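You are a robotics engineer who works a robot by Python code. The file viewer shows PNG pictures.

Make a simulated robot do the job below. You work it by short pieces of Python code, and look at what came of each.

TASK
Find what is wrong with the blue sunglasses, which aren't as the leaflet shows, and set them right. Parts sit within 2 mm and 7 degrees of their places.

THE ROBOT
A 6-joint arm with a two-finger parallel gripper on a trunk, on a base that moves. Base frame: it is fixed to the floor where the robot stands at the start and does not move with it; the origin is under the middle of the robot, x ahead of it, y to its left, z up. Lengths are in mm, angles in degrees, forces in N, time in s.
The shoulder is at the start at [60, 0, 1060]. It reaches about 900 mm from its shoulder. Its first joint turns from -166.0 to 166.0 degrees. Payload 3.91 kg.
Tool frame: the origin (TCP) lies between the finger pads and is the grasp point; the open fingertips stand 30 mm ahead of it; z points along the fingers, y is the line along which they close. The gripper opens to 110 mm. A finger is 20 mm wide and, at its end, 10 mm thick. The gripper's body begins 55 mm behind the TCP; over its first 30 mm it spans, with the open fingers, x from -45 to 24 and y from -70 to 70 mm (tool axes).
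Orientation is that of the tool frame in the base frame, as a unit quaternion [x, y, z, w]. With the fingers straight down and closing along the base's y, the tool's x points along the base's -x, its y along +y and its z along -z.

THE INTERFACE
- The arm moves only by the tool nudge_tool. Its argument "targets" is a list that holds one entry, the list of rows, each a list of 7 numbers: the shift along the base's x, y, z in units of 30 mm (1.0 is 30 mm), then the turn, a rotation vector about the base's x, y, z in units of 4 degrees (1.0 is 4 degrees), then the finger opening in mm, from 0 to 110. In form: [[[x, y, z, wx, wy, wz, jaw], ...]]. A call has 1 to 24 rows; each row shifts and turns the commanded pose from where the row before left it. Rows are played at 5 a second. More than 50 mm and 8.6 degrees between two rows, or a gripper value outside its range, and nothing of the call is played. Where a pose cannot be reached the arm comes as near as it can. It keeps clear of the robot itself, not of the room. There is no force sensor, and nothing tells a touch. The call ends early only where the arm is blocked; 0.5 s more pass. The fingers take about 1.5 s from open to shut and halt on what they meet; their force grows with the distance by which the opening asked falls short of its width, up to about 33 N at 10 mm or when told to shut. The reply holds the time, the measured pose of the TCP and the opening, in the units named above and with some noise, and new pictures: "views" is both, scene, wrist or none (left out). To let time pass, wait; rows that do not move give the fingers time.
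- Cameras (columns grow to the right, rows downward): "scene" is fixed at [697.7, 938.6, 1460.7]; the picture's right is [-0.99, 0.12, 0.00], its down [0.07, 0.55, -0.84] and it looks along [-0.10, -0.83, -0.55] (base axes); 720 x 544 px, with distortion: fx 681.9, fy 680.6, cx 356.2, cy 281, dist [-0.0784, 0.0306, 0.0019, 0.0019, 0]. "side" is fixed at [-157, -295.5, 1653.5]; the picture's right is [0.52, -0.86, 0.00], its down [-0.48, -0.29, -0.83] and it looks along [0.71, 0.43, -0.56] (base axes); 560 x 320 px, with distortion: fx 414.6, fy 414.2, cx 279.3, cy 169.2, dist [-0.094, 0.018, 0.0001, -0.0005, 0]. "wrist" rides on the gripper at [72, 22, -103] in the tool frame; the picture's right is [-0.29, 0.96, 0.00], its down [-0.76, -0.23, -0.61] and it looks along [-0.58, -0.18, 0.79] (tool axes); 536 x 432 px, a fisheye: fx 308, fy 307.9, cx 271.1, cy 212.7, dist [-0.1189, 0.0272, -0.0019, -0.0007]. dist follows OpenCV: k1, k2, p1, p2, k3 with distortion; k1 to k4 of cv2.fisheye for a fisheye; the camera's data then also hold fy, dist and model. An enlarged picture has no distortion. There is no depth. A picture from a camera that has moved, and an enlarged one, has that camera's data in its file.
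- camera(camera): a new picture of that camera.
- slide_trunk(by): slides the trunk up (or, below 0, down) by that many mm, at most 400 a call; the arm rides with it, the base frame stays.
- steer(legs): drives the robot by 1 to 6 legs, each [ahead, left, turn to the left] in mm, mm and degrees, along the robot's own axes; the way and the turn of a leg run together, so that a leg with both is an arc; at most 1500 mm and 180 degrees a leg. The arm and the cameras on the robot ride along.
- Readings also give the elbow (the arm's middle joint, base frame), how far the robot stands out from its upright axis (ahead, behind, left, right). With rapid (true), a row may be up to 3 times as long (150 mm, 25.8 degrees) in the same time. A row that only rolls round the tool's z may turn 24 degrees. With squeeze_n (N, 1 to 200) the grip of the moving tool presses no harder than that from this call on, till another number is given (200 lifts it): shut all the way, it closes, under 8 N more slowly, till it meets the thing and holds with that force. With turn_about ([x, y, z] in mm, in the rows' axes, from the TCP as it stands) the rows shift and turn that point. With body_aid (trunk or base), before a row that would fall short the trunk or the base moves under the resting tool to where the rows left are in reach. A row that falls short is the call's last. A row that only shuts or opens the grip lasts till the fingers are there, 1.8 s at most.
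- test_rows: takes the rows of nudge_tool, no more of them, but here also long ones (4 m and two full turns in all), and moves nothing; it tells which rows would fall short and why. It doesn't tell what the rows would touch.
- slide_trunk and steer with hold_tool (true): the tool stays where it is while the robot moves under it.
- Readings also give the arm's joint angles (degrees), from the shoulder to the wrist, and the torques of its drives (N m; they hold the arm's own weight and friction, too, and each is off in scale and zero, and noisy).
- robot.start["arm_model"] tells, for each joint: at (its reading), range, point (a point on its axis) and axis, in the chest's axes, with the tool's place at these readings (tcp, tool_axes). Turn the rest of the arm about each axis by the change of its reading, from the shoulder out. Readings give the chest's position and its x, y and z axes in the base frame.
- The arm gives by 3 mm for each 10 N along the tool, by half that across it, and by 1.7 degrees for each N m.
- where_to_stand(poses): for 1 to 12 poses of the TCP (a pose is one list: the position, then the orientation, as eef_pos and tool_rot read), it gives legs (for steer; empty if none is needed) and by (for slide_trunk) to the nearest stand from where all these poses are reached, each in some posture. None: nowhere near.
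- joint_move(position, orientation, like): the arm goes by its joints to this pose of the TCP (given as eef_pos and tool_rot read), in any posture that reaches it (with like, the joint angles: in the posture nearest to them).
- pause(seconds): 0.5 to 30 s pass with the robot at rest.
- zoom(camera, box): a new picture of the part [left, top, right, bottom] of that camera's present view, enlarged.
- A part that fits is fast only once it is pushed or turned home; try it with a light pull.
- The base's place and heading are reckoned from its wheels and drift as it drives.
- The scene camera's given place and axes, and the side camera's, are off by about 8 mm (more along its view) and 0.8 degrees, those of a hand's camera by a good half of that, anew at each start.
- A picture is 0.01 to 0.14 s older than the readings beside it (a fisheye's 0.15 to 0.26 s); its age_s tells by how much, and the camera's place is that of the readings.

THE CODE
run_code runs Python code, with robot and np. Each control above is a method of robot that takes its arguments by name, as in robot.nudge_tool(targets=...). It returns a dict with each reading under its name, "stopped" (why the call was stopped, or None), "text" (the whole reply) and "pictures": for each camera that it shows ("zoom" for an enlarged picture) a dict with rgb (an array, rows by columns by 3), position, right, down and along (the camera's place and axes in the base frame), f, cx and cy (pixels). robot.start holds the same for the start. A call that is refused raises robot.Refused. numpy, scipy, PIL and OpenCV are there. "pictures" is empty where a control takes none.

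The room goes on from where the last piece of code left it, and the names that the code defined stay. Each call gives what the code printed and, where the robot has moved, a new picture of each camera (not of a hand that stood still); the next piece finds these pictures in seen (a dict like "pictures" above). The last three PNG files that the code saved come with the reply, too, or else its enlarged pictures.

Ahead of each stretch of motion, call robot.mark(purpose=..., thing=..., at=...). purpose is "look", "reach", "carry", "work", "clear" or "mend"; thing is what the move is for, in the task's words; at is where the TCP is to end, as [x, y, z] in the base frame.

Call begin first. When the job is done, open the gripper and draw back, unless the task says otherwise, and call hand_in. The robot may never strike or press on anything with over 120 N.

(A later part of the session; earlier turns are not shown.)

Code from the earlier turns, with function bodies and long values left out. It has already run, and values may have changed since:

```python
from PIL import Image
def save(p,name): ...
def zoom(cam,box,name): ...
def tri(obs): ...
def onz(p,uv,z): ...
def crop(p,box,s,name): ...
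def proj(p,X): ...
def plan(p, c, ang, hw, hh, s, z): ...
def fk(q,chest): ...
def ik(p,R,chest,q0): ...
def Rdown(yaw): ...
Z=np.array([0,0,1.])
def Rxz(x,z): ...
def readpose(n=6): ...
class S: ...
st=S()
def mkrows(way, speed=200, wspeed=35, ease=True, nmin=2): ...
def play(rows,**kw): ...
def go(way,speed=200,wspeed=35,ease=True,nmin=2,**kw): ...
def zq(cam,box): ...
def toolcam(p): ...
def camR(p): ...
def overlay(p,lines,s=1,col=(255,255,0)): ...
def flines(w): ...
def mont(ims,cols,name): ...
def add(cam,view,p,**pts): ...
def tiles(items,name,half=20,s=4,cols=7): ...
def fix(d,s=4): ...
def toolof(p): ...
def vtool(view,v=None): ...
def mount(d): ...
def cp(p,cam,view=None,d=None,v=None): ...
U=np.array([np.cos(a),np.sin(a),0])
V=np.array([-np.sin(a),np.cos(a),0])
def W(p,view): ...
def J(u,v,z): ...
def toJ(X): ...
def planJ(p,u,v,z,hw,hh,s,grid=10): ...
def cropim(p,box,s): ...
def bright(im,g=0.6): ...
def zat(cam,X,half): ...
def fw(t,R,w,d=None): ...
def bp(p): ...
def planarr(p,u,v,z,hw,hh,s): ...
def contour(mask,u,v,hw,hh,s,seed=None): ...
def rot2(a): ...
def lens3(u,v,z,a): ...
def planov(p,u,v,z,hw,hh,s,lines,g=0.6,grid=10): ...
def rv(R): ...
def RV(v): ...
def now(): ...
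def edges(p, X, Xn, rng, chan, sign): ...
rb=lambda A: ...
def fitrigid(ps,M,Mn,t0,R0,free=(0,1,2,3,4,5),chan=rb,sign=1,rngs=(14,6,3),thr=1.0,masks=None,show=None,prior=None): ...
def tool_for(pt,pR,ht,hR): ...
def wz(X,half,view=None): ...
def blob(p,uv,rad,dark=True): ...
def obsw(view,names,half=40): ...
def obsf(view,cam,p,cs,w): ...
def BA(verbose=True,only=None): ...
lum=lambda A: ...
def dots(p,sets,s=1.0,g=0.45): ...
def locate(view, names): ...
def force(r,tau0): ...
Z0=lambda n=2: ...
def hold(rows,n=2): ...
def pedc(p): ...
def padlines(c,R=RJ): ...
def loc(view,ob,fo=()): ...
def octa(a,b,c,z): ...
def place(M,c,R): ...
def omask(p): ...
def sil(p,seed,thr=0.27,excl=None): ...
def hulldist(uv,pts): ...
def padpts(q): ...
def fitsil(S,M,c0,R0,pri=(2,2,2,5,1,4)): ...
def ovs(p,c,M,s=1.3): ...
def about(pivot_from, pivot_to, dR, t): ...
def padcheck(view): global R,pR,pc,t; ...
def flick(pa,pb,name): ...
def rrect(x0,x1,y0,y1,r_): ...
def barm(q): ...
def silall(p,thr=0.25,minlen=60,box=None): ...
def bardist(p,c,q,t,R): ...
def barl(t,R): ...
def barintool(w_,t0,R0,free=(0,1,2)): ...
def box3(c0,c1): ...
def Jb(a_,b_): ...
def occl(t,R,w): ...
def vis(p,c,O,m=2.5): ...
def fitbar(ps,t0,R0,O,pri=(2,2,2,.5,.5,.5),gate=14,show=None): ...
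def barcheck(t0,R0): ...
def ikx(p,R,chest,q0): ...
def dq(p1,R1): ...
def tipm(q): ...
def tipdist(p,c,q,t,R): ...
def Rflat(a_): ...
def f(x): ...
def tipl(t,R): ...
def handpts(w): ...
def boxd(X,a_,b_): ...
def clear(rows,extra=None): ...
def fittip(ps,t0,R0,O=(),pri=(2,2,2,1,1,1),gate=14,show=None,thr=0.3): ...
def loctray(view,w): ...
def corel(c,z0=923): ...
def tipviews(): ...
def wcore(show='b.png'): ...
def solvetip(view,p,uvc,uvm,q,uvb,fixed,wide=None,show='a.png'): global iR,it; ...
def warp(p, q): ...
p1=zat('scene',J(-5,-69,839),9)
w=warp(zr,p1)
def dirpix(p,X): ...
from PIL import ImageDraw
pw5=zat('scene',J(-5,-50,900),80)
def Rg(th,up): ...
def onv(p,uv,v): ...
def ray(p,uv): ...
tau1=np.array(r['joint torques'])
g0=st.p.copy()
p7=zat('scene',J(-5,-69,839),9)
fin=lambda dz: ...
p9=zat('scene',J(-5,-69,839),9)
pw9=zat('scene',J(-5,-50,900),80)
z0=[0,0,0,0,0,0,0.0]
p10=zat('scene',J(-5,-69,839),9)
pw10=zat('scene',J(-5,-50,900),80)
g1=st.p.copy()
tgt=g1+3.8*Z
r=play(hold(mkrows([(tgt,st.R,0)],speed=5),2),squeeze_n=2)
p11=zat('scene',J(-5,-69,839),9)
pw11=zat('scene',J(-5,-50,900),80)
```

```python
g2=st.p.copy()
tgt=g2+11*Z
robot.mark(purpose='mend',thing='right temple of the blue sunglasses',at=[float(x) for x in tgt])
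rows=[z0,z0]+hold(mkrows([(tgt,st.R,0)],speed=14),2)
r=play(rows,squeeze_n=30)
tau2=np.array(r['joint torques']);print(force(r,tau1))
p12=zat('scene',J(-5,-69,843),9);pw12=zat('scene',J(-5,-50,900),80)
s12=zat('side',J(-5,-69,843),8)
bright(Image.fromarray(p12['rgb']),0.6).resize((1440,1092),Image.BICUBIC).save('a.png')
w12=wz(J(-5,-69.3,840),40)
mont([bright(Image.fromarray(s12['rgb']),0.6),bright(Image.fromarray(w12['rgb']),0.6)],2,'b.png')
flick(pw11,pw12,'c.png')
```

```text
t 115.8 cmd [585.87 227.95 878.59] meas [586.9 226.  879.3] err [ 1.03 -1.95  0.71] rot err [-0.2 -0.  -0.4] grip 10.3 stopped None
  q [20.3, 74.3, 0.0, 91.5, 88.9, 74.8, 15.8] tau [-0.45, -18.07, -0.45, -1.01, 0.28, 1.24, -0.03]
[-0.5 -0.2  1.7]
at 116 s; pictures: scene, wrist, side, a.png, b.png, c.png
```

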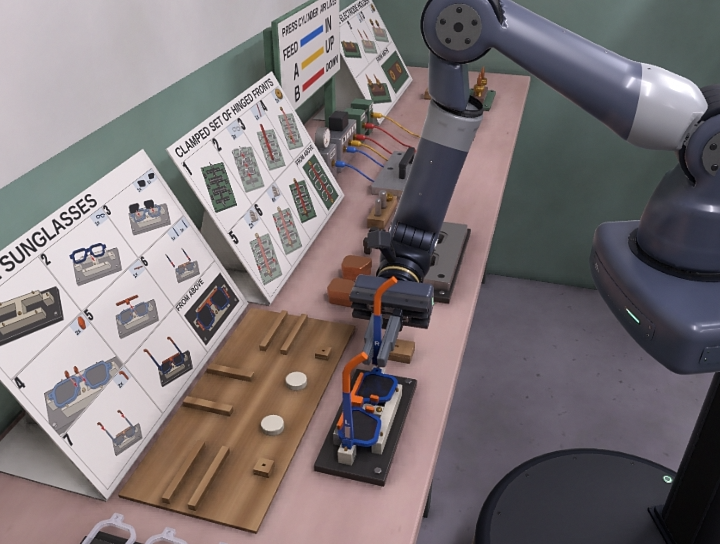

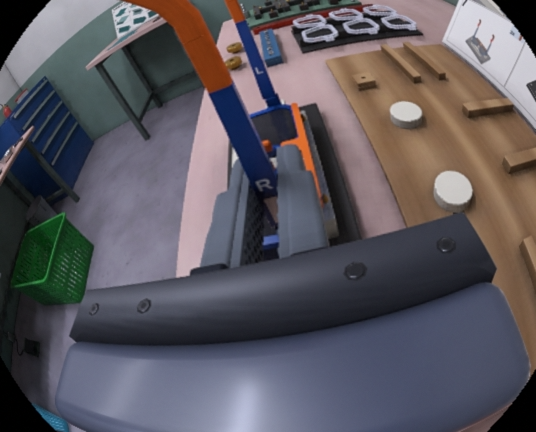

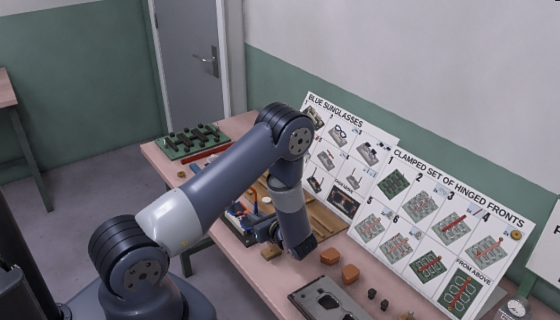

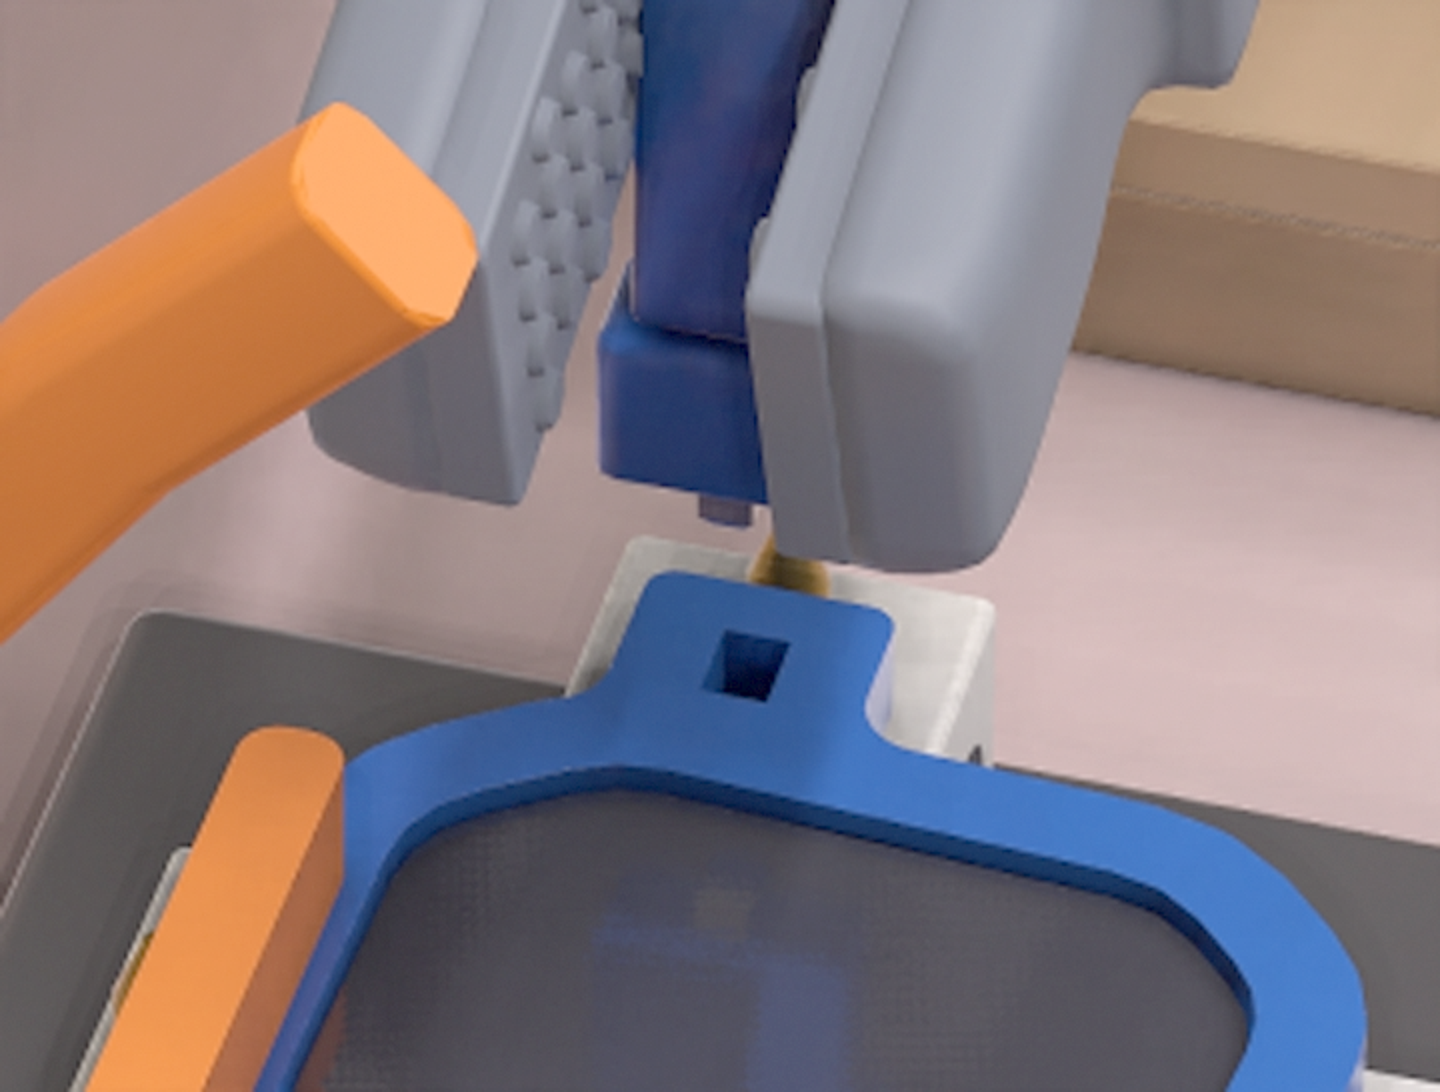

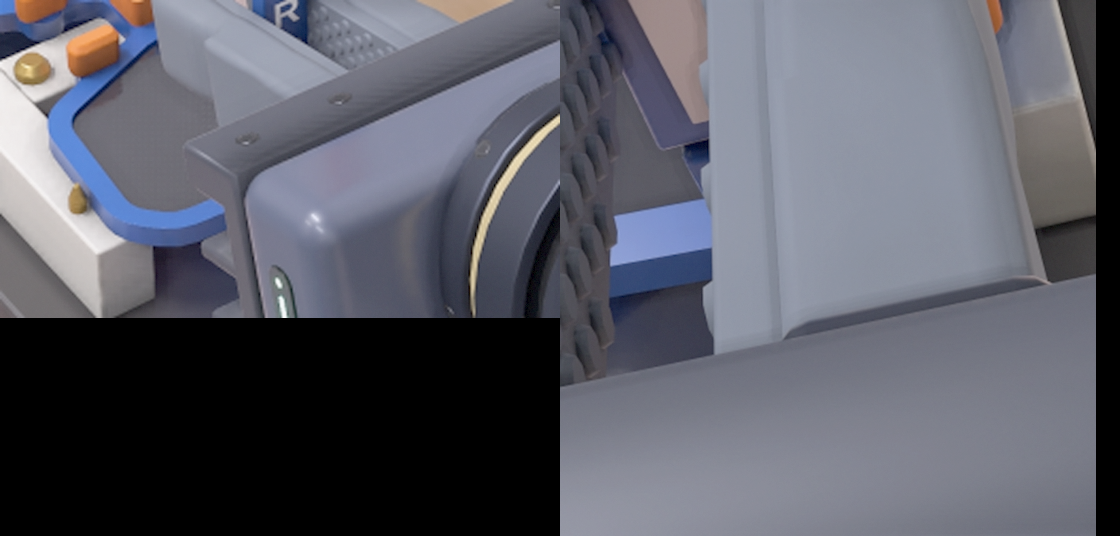

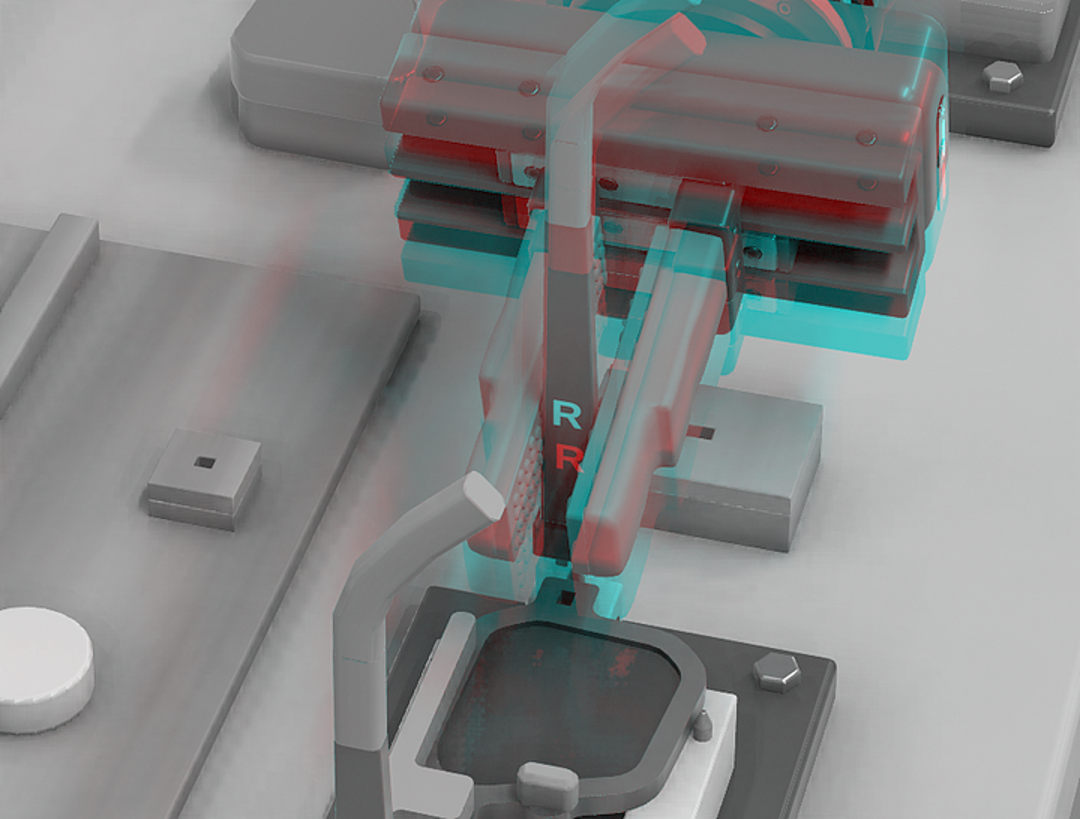

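```python
tgt=st.p-8.5*Z-0.3*U
robot.mark(purpose='carry',thing='right temple of the blue sunglasses',at=[float(x) for x in g1])
r=play(hold(mkrows([(tgt,st.R,0)],speed=14),1),squeeze_n=30)
tau2=np.array(r['joint torques']);print(force(r,tau1))
p13=zat('scene',J(-5,-69,839),9)
ims=[]
for k in ['p10','p11','p12','p13']:
    q=warp(globals()[k],p1)['rgb'][170:380,270:470]
    im=bright(Image.fromarray(q),0.5).resize((200*3,210*3),Image.BICUBIC);d=ImageDraw.Draw(im);d.text((5,5),k,fill=(255,255,0));ims.append(im)
mont(ims[1:],3,'a.png')
```

```text
t 117.3 cmd [585.59 228.07 870.09] meas [585.5 226.6 870.8] err [-0.09 -1.47  0.71] rot err [-0.14 -0.05 -0.21] grip 10.3 stopped None
  q [20.3, 75.7, 0.0, 90.7, 89.0, 74.8, 15.1] tau [-0.52, -18.2, -0.45, -1.04, 0.25, 1.2, -0.02]
[-0.5 -0.4  1.6]
at 117 s; pictures: scene, wrist, side, a.png
```

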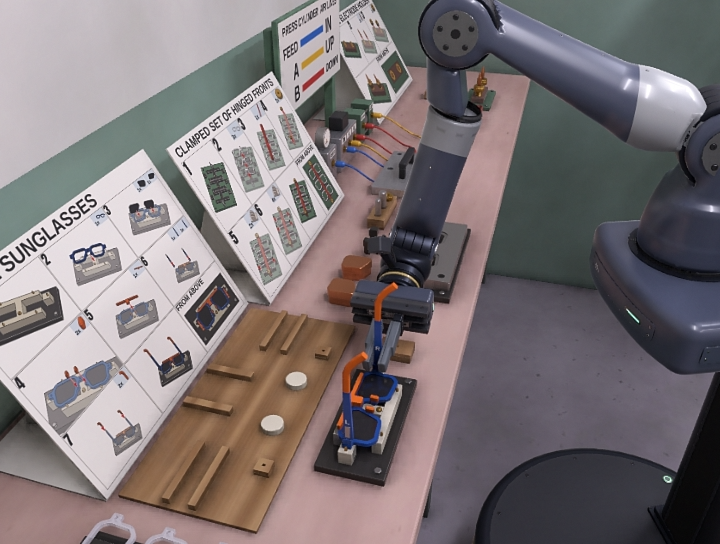

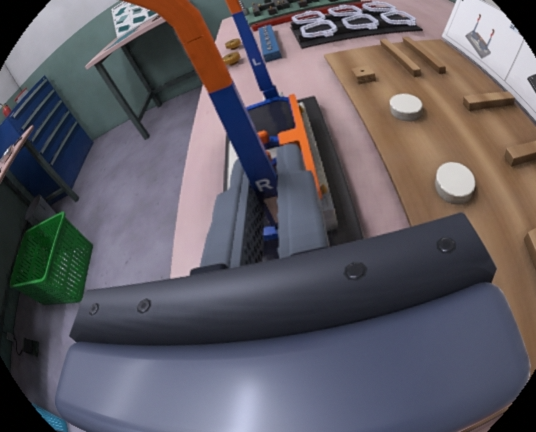

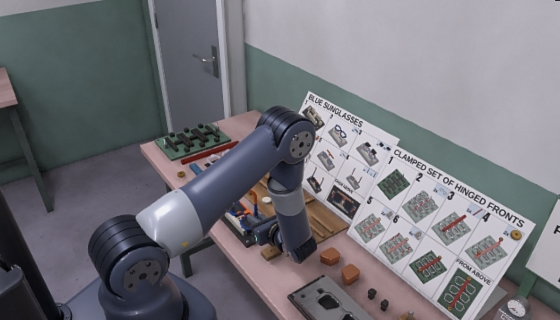

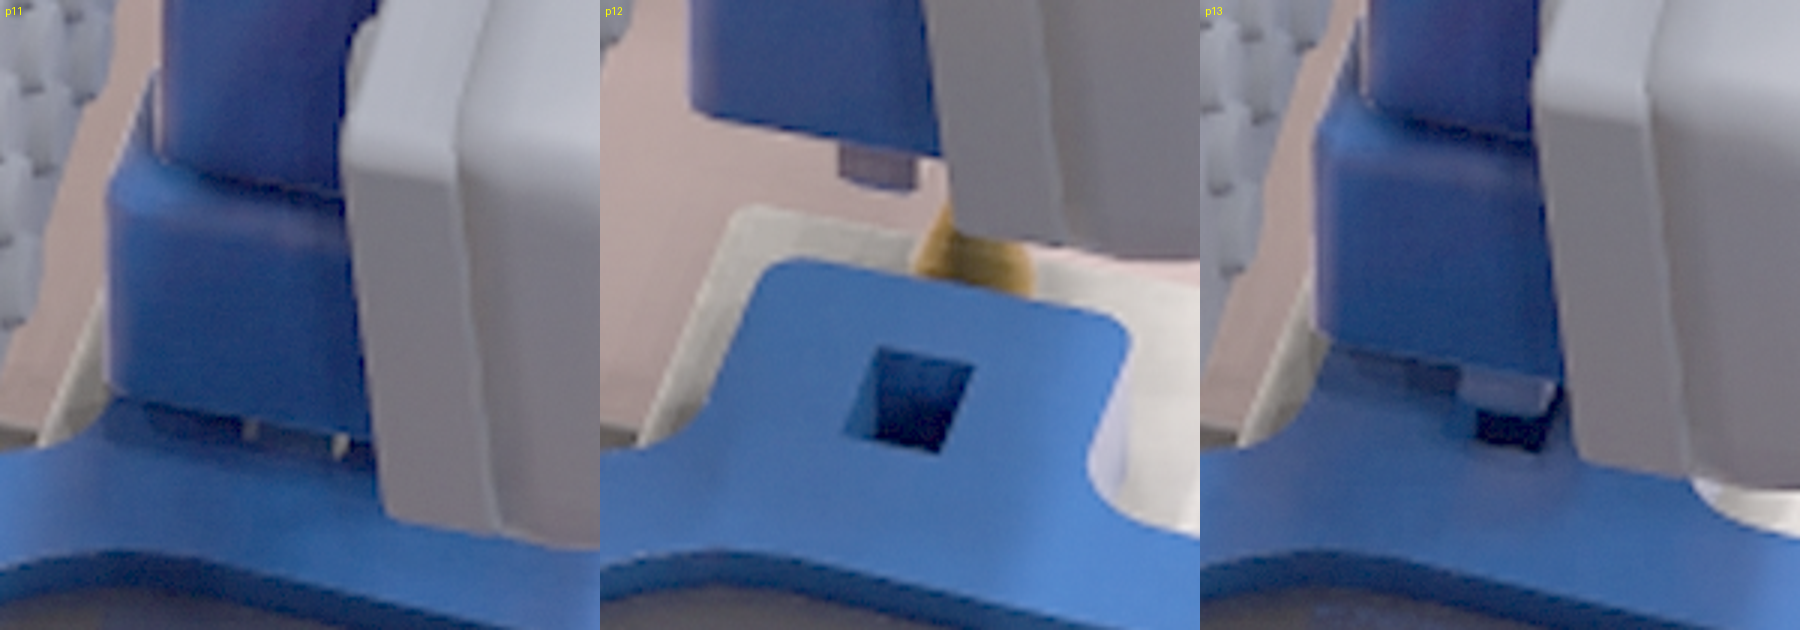

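```python
a_=st.p+0.4*U-0.3*Z;b_=a_.copy();b_[2]=865.4
rows=[[*map(float,(a_-st.p)/30),0,0,0,0.0]]+[[0,0,float(k*(b_[2]-a_[2])/30),0,0,0,0.0] for k in (0.15,0.3,0.35,0.2)]
r=play(hold(rows,1),squeeze_n=30)
print(force(r,tau2))
p14=zat('scene',J(-5,-69,839),9)
ims=[]
for k in ['p10','p11','p14']:
    q=warp(globals()[k],p1)['rgb'][170:380,270:470]
    im=bright(Image.fromarray(q),0.5).resize((200*3,210*3),Image.BICUBIC);d=ImageDraw.Draw(im);d.text((5,5),k,fill=(255,255,0));ims.append(im)
mont(ims,3,'a.png')
```

```text
t 119.1 cmd [585.96 227.91 865.4 ] meas [585.3 228.3 865.9] err [-0.66  0.39  0.5 ] rot err [ 0.13 -0.17 -0.26] grip 10.3 stopped None
  q [20.4, 76.4, 0.0, 90.4, 89.1, 74.9, 14.7] tau [-2.17, -17.29, -0.44, -0.44, 0.07, 1.03, -0.07]
[ 1.3 -3.5  1.6]
at 119 s; pictures: scene, wrist, side, a.png
```

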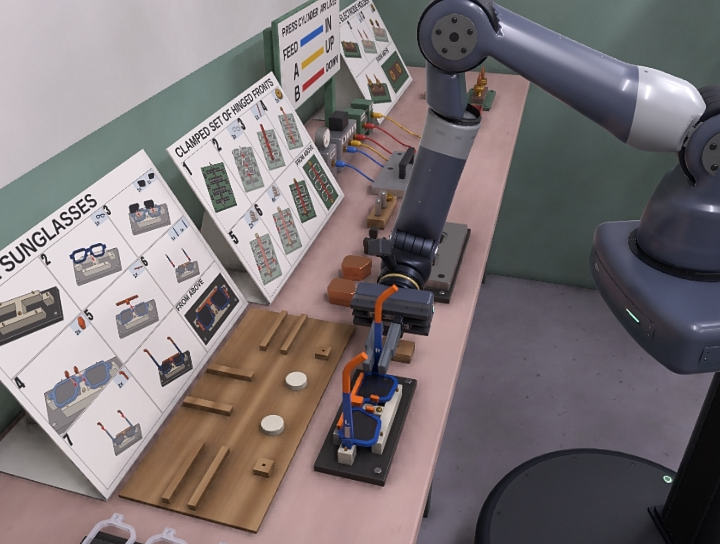

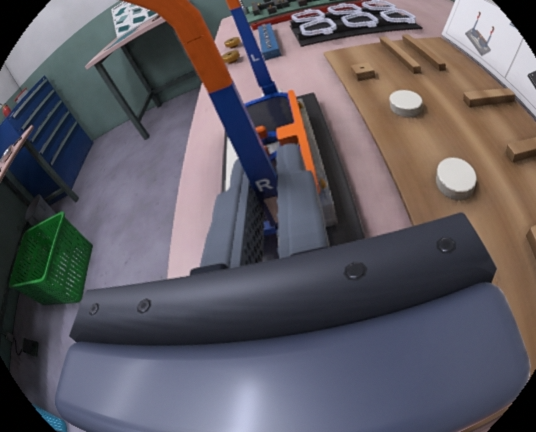

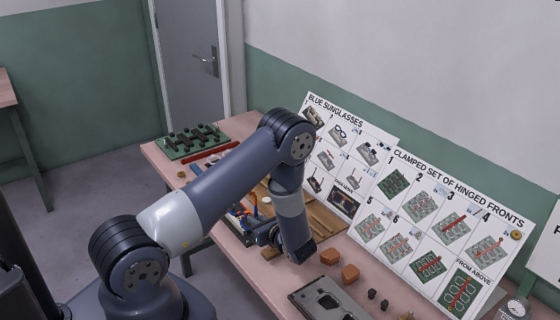

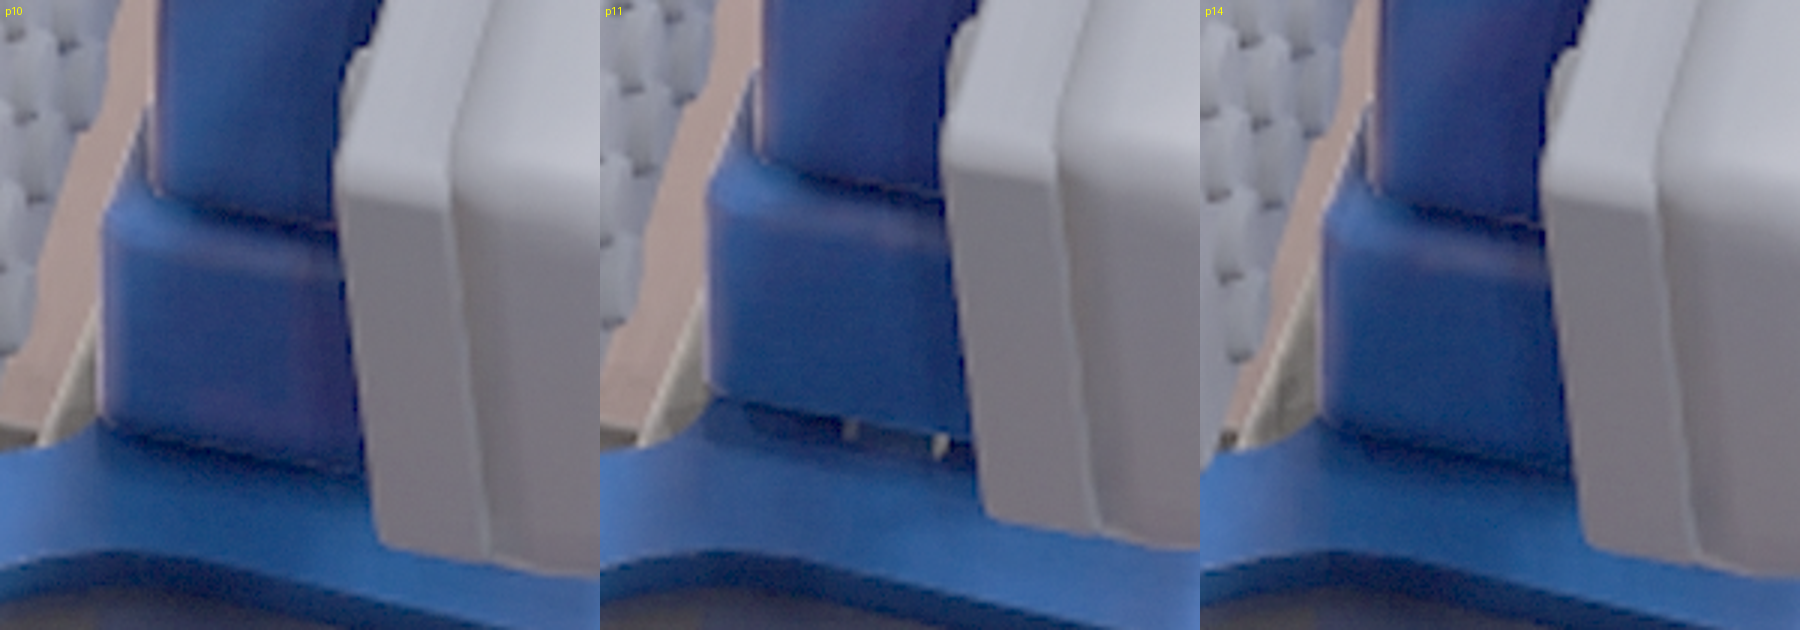

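```python
g3=st.p.copy()
tgt=g3-7.8*Z+0.3*U
robot.mark(purpose='work',thing='right temple of the blue sunglasses',at=[float(x) for x in tgt])
r=play(hold(mkrows([(tgt,st.R,0)],speed=9),2),squeeze_n=33)
print(force(r,tau2))
p15=zat('scene',J(-5,-69,839),9);pw15=zat('scene',J(-5,-50,900),80)
mont([bright(Image.fromarray(p14['rgb']),0.6),bright(Image.fromarray(p15['rgb']),0.6)],2,'a.png')
flick(pw10,pw15,'b.png')
```

```text
t 121.0 cmd [586.24 227.79 857.6 ] meas [585.2 227.9 865.6] err [-1.04  0.11  8.  ] rot err [ 0.61 -0.44 -0.19] grip 10.3 stopped None
  q [20.5, 76.9, 0.0, 89.7, 89.1, 75.5, 14.7] tau [-0.74, -7.73, -0.43, 0.14, -0.81, -4.56, -0.07]
[-1.4 -1.2 27.4]
at 121 s; pictures: scene, wrist, side, a.png, b.png
```

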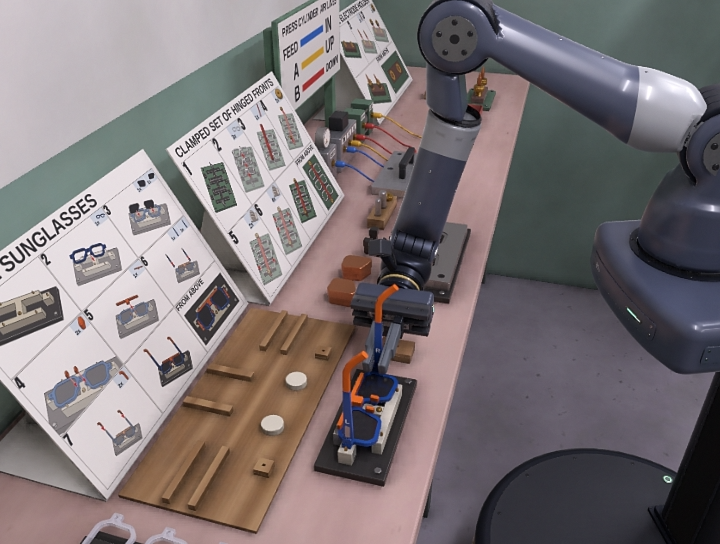

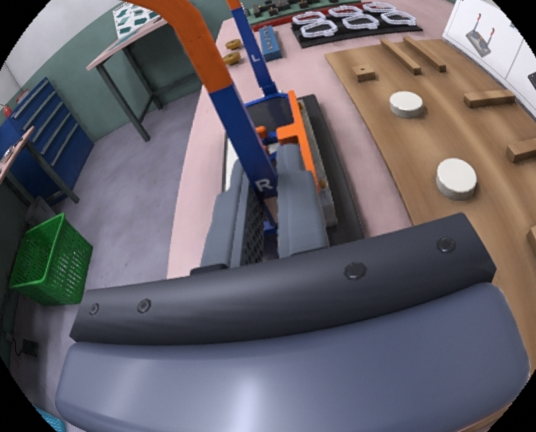

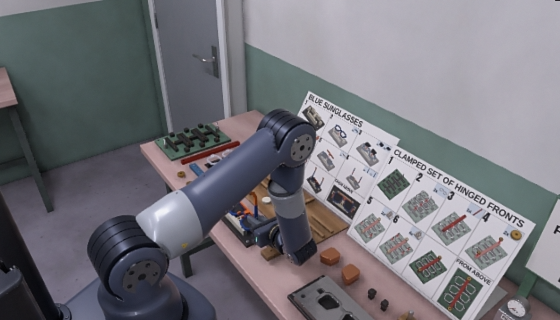

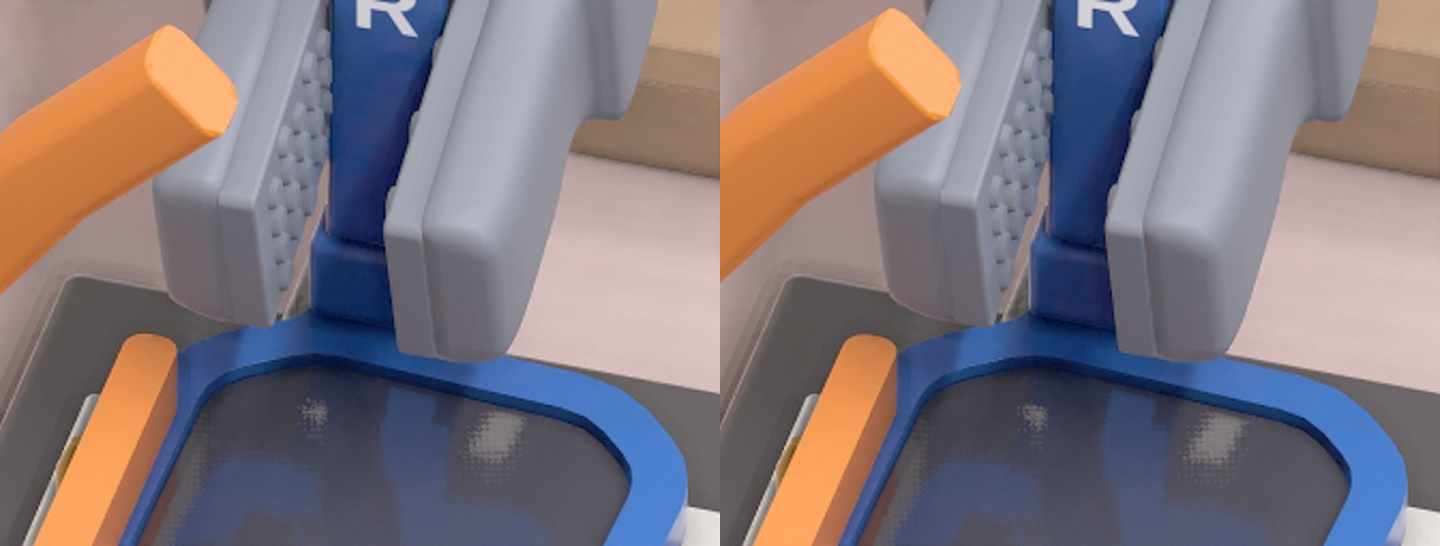

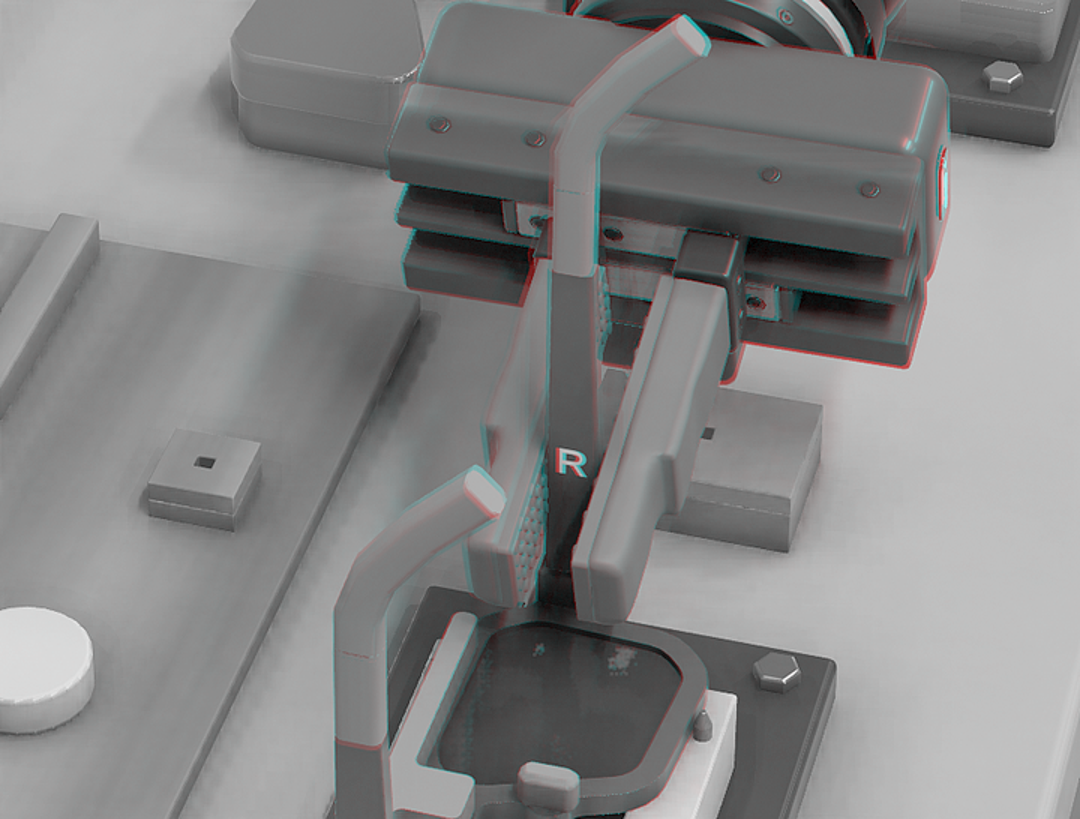

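```python
tgt=st.p+3.6*Z
r=play(mkrows([(tgt,st.R,0)],speed=9),squeeze_n=30);print(force(r,tau2))
r=play([z0,z0],squeeze_n=2);print(force(r,tau2))
p16=zat('scene',J(-5,-69,839),9);pw16=zat('scene',J(-5,-50,900),80)
g4=st.p.copy();tgt=g4+4.2*Z
robot.mark(purpose='work',thing='right temple of the blue sunglasses',at=[float(x) for x in tgt])
r=play(hold(mkrows([(tgt,st.R,0)],speed=6),2),squeeze_n=2)
print(force(r,tau2))
p17=zat('scene',J(-5,-69,839),9);pw17=zat('scene',J(-5,-50,900),80)
mont([bright(Image.fromarray(p16['rgb']),0.6),bright(Image.fromarray(p17['rgb']),0.6)],2,'a.png')
flick(pw16,pw17,'b.png')
```

```text
t 122.1 cmd [586.24 227.79 861.2 ] meas [585.3 228.  865.7] err [-0.94  0.21  4.5 ] rot err [ 0.44 -0.35 -0.26] grip 10.3 stopped None
  q [20.4, 76.7, 0.0, 89.9, 89.1, 75.4, 14.8] tau [-1.17, -12.32, -0.46, -0.29, -0.38, -2.38, -0.01]
[-0.9 -2.  15.9]
t 122.6 cmd [586.24 227.79 861.2 ] meas [586.1 226.1 864.4] err [-0.14 -1.69  3.2 ] rot err [-0.05  0.1  -0.28] grip 11.6 stopped None
  q [20.3, 76.8, 0.0, 89.9, 89.0, 74.8, 15.0] tau [-1.54, -17.37, -0.58, -0.59, 0.2, 0.31, -0.03]
[ 0.2 -2.3  2.6]
t 124.3 cmd [586.24 227.79 865.4 ] meas [586.5 226.9 867.1] err [ 0.26 -0.89  1.7 ] rot err [ 0.35  0.08 -0.26] grip 11.3 stopped None
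  q [20.3, 76.5, 0.0, 90.0, 89.0, 75.0, 15.2] tau [-0.59, -18.11, -0.46, -1.16, 0.23, 1.3, -0.01]
[-0.1 -0.3  0.2]
at 124 s; pictures: scene, wrist, side, a.png, b.png
```

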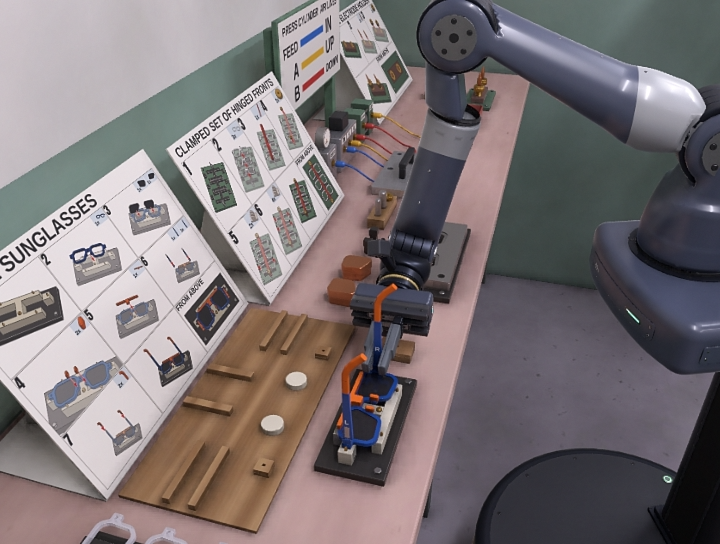

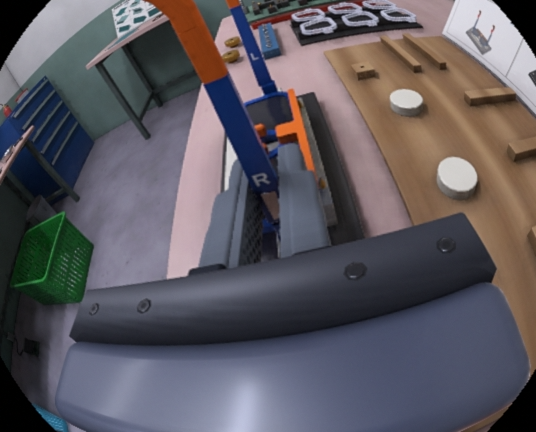

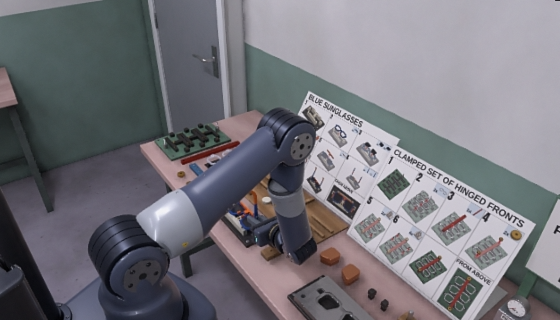

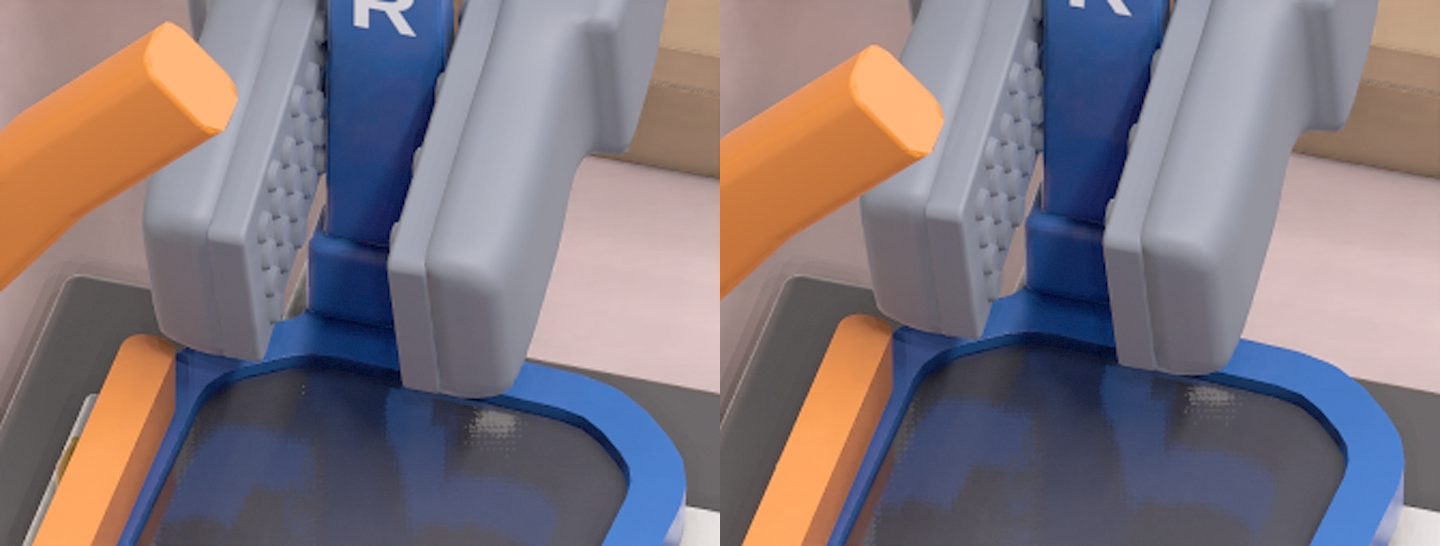

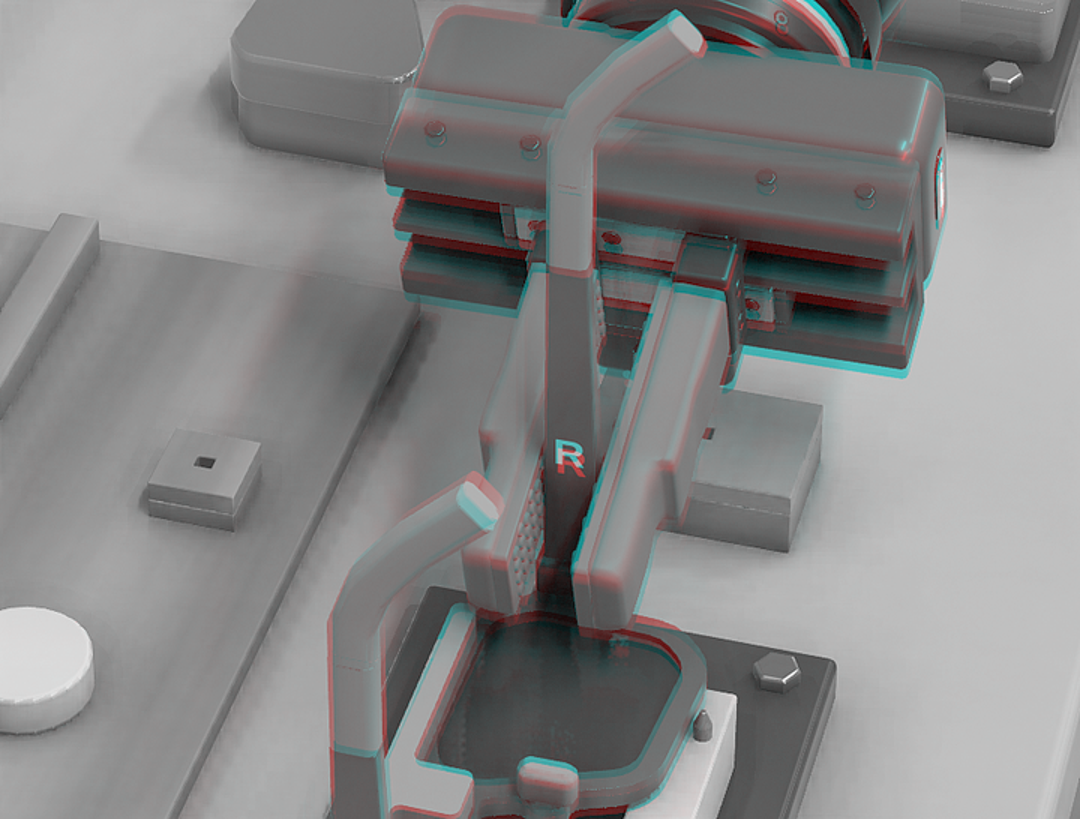

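```python
def edge_sub(prof):
    # position of the half crossing from outside (start) to inside (end)
    a_,b_=prof[:2].mean(),prof[-2:].mean();f=(prof-a_)/(b_-a_);return len(prof)-f.sum()
def kink(p,dy=0):
    im=warp(p,pw5)['rgb'].astype(float);o=im[...,0]-im[...,2]
    org=(o>55);col=org[:,372:392].mean(1)
    ym=max(y for y in range(120,215) if col[y]>0.6)     # lower end of the tip
    prof=o[ym-3:ym+5,374:386].mean(1);ysub=ym-3+edge_sub(prof)
    out=[]
    for rng,sg,th in ((range(ym-62,ym-6),1,55),(range(ym+8,ym+95),-1,22)):
        P=[]
        for y in rng:
            xs=np.where(sg*o[y,350:400]>th)[0]
            if len(xs)<10: continue
            x=xs[0]+350;P.append((y-ysub,x-4+edge_sub(sg*o[y,x-4:x+4])))
        P=np.array(P);c=np.polyfit(P[:,0],P[:,1],1)
        for _ in range(3):
            e_=P[:,1]-np.polyval(c,P[:,0]);k=abs(e_)<max(0.15,1.5*e_.std());c=np.polyfit(P[k,0],P[k,1],1)
        out.append((c,e_[k].std()))
    (c1,s1_),(c2,s2_)=out
    return 'mouth y %.2f tip %.2f deg arm %.2f deg kink %.2f step %.2f px (res %.2f %.2f)'%(ysub,np.degrees(c1[0]),np.degrees(c2[0]),np.degrees(c1[0]-c2[0]),c1[1]-c2[1],s1_,s2_)
for k in ['sA','sB','pw','pw4','pw5','pw6','pw7','pw8','pw9','pw10','pw11','pw15','pw16','pw17']:
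    try: print(k,kink(globals()[k]))
    except Exception as ex: print(k,'fail',ex)
m1=zat('scene',J(-5,-69,923),9);m2=zat('scene',J(-5,69.6,921),9)
mont([bright(Image.fromarray(m1['rgb']),0.6),bright(Image.fromarray(m2['rgb']),0.6)],2,'a.png')
```

```text
sA mouth y 183.97 tip -0.97 deg arm -0.63 deg kink -0.34 step 0.22 px (res 0.06 0.04)
sB mouth y 176.85 tip -0.42 deg arm -0.65 deg kink 0.23 step 0.41 px (res 0.05 0.05)
pw mouth y 187.71 tip -1.45 deg arm 0.32 deg kink -1.76 step -0.46 px (res 0.09 0.04)
pw4 mouth y 180.27 tip -0.30 deg arm -0.67 deg kink 0.38 step 0.46 px (res 0.05 0.04)
pw5 mouth y 184.44 tip -1.21 deg arm -0.87 deg kink -0.34 step -0.04 px (res 0.08 0.05)
pw6 mouth y 182.11 tip -1.10 deg arm -1.32 deg kink 0.22 step 0.05 px (res 0.06 0.08)
pw7 mouth y 181.50 tip -1.33 deg arm -1.48 deg kink 0.15 step 0.16 px (res 0.05 0.09)
pw8 mouth y 177.20 tip -1.03 deg arm -1.33 deg kink 0.30 step 0.08 px (res 0.05 0.07)
pw9 mouth y 183.12 tip -1.45 deg arm -1.66 deg kink 0.21 step 0.03 px (res 0.06 0.08)
pw10 mouth y 183.43 tip -0.94 deg arm -1.03 deg kink 0.09 step -0.17 px (res 0.08 0.09)
pw11 mouth y 181.49 tip -0.58 deg arm -0.70 deg kink 0.12 step 0.18 px (res 0.06 0.09)
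pw15 mouth y 183.25 tip -1.15 deg arm -1.15 deg kink 0.01 step -0.03 px (res 0.11 0.08)
pw16 mouth y 184.09 tip -0.65 deg arm -0.52 deg kink -0.13 step 0.33 px (res 0.06 0.06)
pw17 mouth y 179.43 tip -0.20 deg arm -0.39 deg kink 0.19 step 0.02 px (res 0.04 0.07)
at 124 s; pictures: a.png
```

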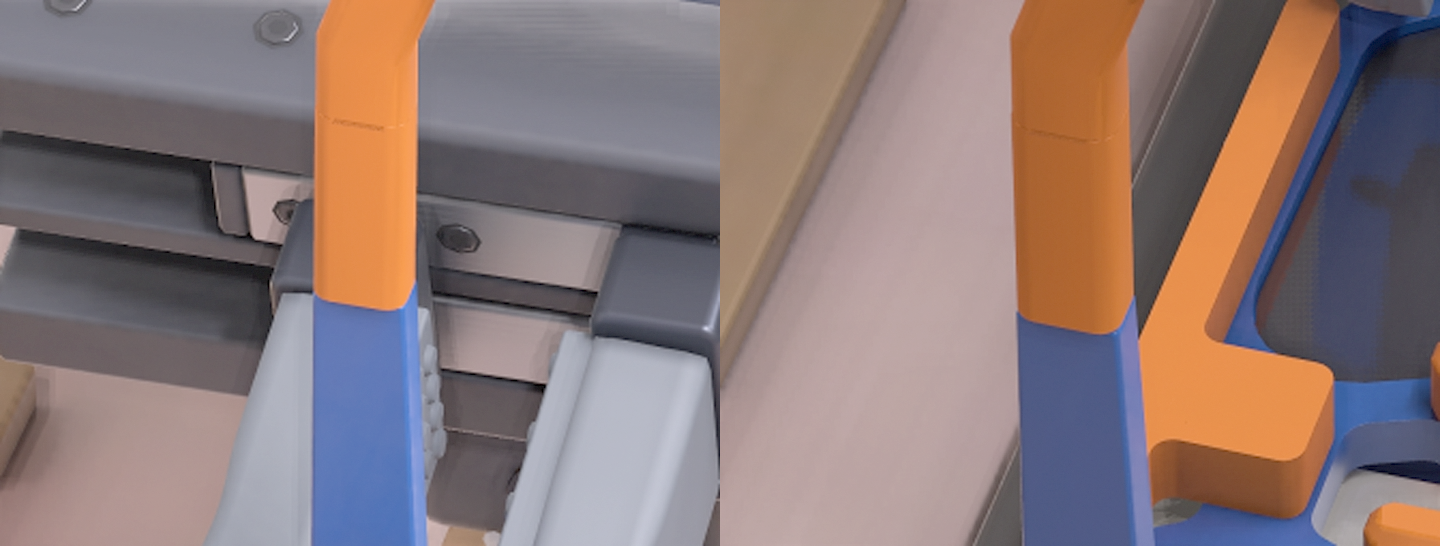

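```python
a_=st.p.copy();a_[2]=862.7
robot.mark(purpose='clear',thing='right temple of the blue sunglasses',at=[float(x) for x in a_])
rows=hold(mkrows([(a_,st.R,0)],speed=7),1)+[[0,0,0,0,0,0,20.0]]
r=play(rows,squeeze_n=2)
RT=Rg(15,1);cj=toJ(st.p);T_=J(cj[0]+1.3,cj[1],936.3)
rows=mkrows([(T_,RT,20)],speed=80);clear(rows)
robot.mark(purpose='reach',thing='right temple tip of the blue sunglasses',at=[float(x) for x in T_])
r=play(hold(rows,1))
tau3=np.array(r['joint torques']);t_,R_=now()
e6=zat('scene',J(-5,-69,930),32);pw18=zat('scene',J(-5,-50,900),80);p18=zat('scene',J(-5,-69,839),9)
a3=wz(J(-5.5,-69.3,936),50)
mont([bright(Image.fromarray(e6['rgb']),0.7),bright(Image.fromarray(a3['rgb']),0.7)],2,'a.png')
mont([bright(Image.fromarray(w['rgb']),0.6),bright(Image.fromarray(p18['rgb']),0.6)],2,'b.png')
```

```text
t 125.8 cmd [586.24 227.79 862.7 ] meas [585.7 227.7 862.3] err [-0.54 -0.09 -0.4 ] rot err [ 0.22  0.27 -0.32] grip 20.5 stopped None
  q [20.3, 77.0, 0.0, 89.8, 89.1, 74.9, 15.0] tau [-0.63, -18.36, -0.43, -0.98, 0.22, 1.2, -0.03]
Ltemple [109 109 109 109 109 109 109]
Ltip [135 129 122 116 112 110 109]
Rtemple [0 0 0 0 0 0 0]
leaflet [187 187 187 187 187 187 187]
bench [17 23 35 50 64 78 86]
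Rtip [65 59 46 32 18  8  4]
frame [ 0  6 18 32 47 61 69]
t 127.5 cmd [587.43 227.29 936.3 ] meas [587.2 227.  936.8] err [-0.23 -0.29  0.5 ] rot err [-0.05  0.43 -0.25] grip 20.5 stopped None
  q [20.2, 65.2, 0.0, 96.4, 87.9, 74.6, 19.5] tau [-0.53, -17.21, -0.58, -1.49, 0.25, 1.24, 0.0]
cam-read [588.72 227.37 937.2 ] J [ -5.78 -73.05 937.2 ] read J [ -7.03 -73.98 936.8 ] cmd J [ -6.93 -73.63 936.3 ] rot err [-0.16  0.33 -0.36]
at 128 s; pictures: scene, wrist, side, a.png, b.png
```

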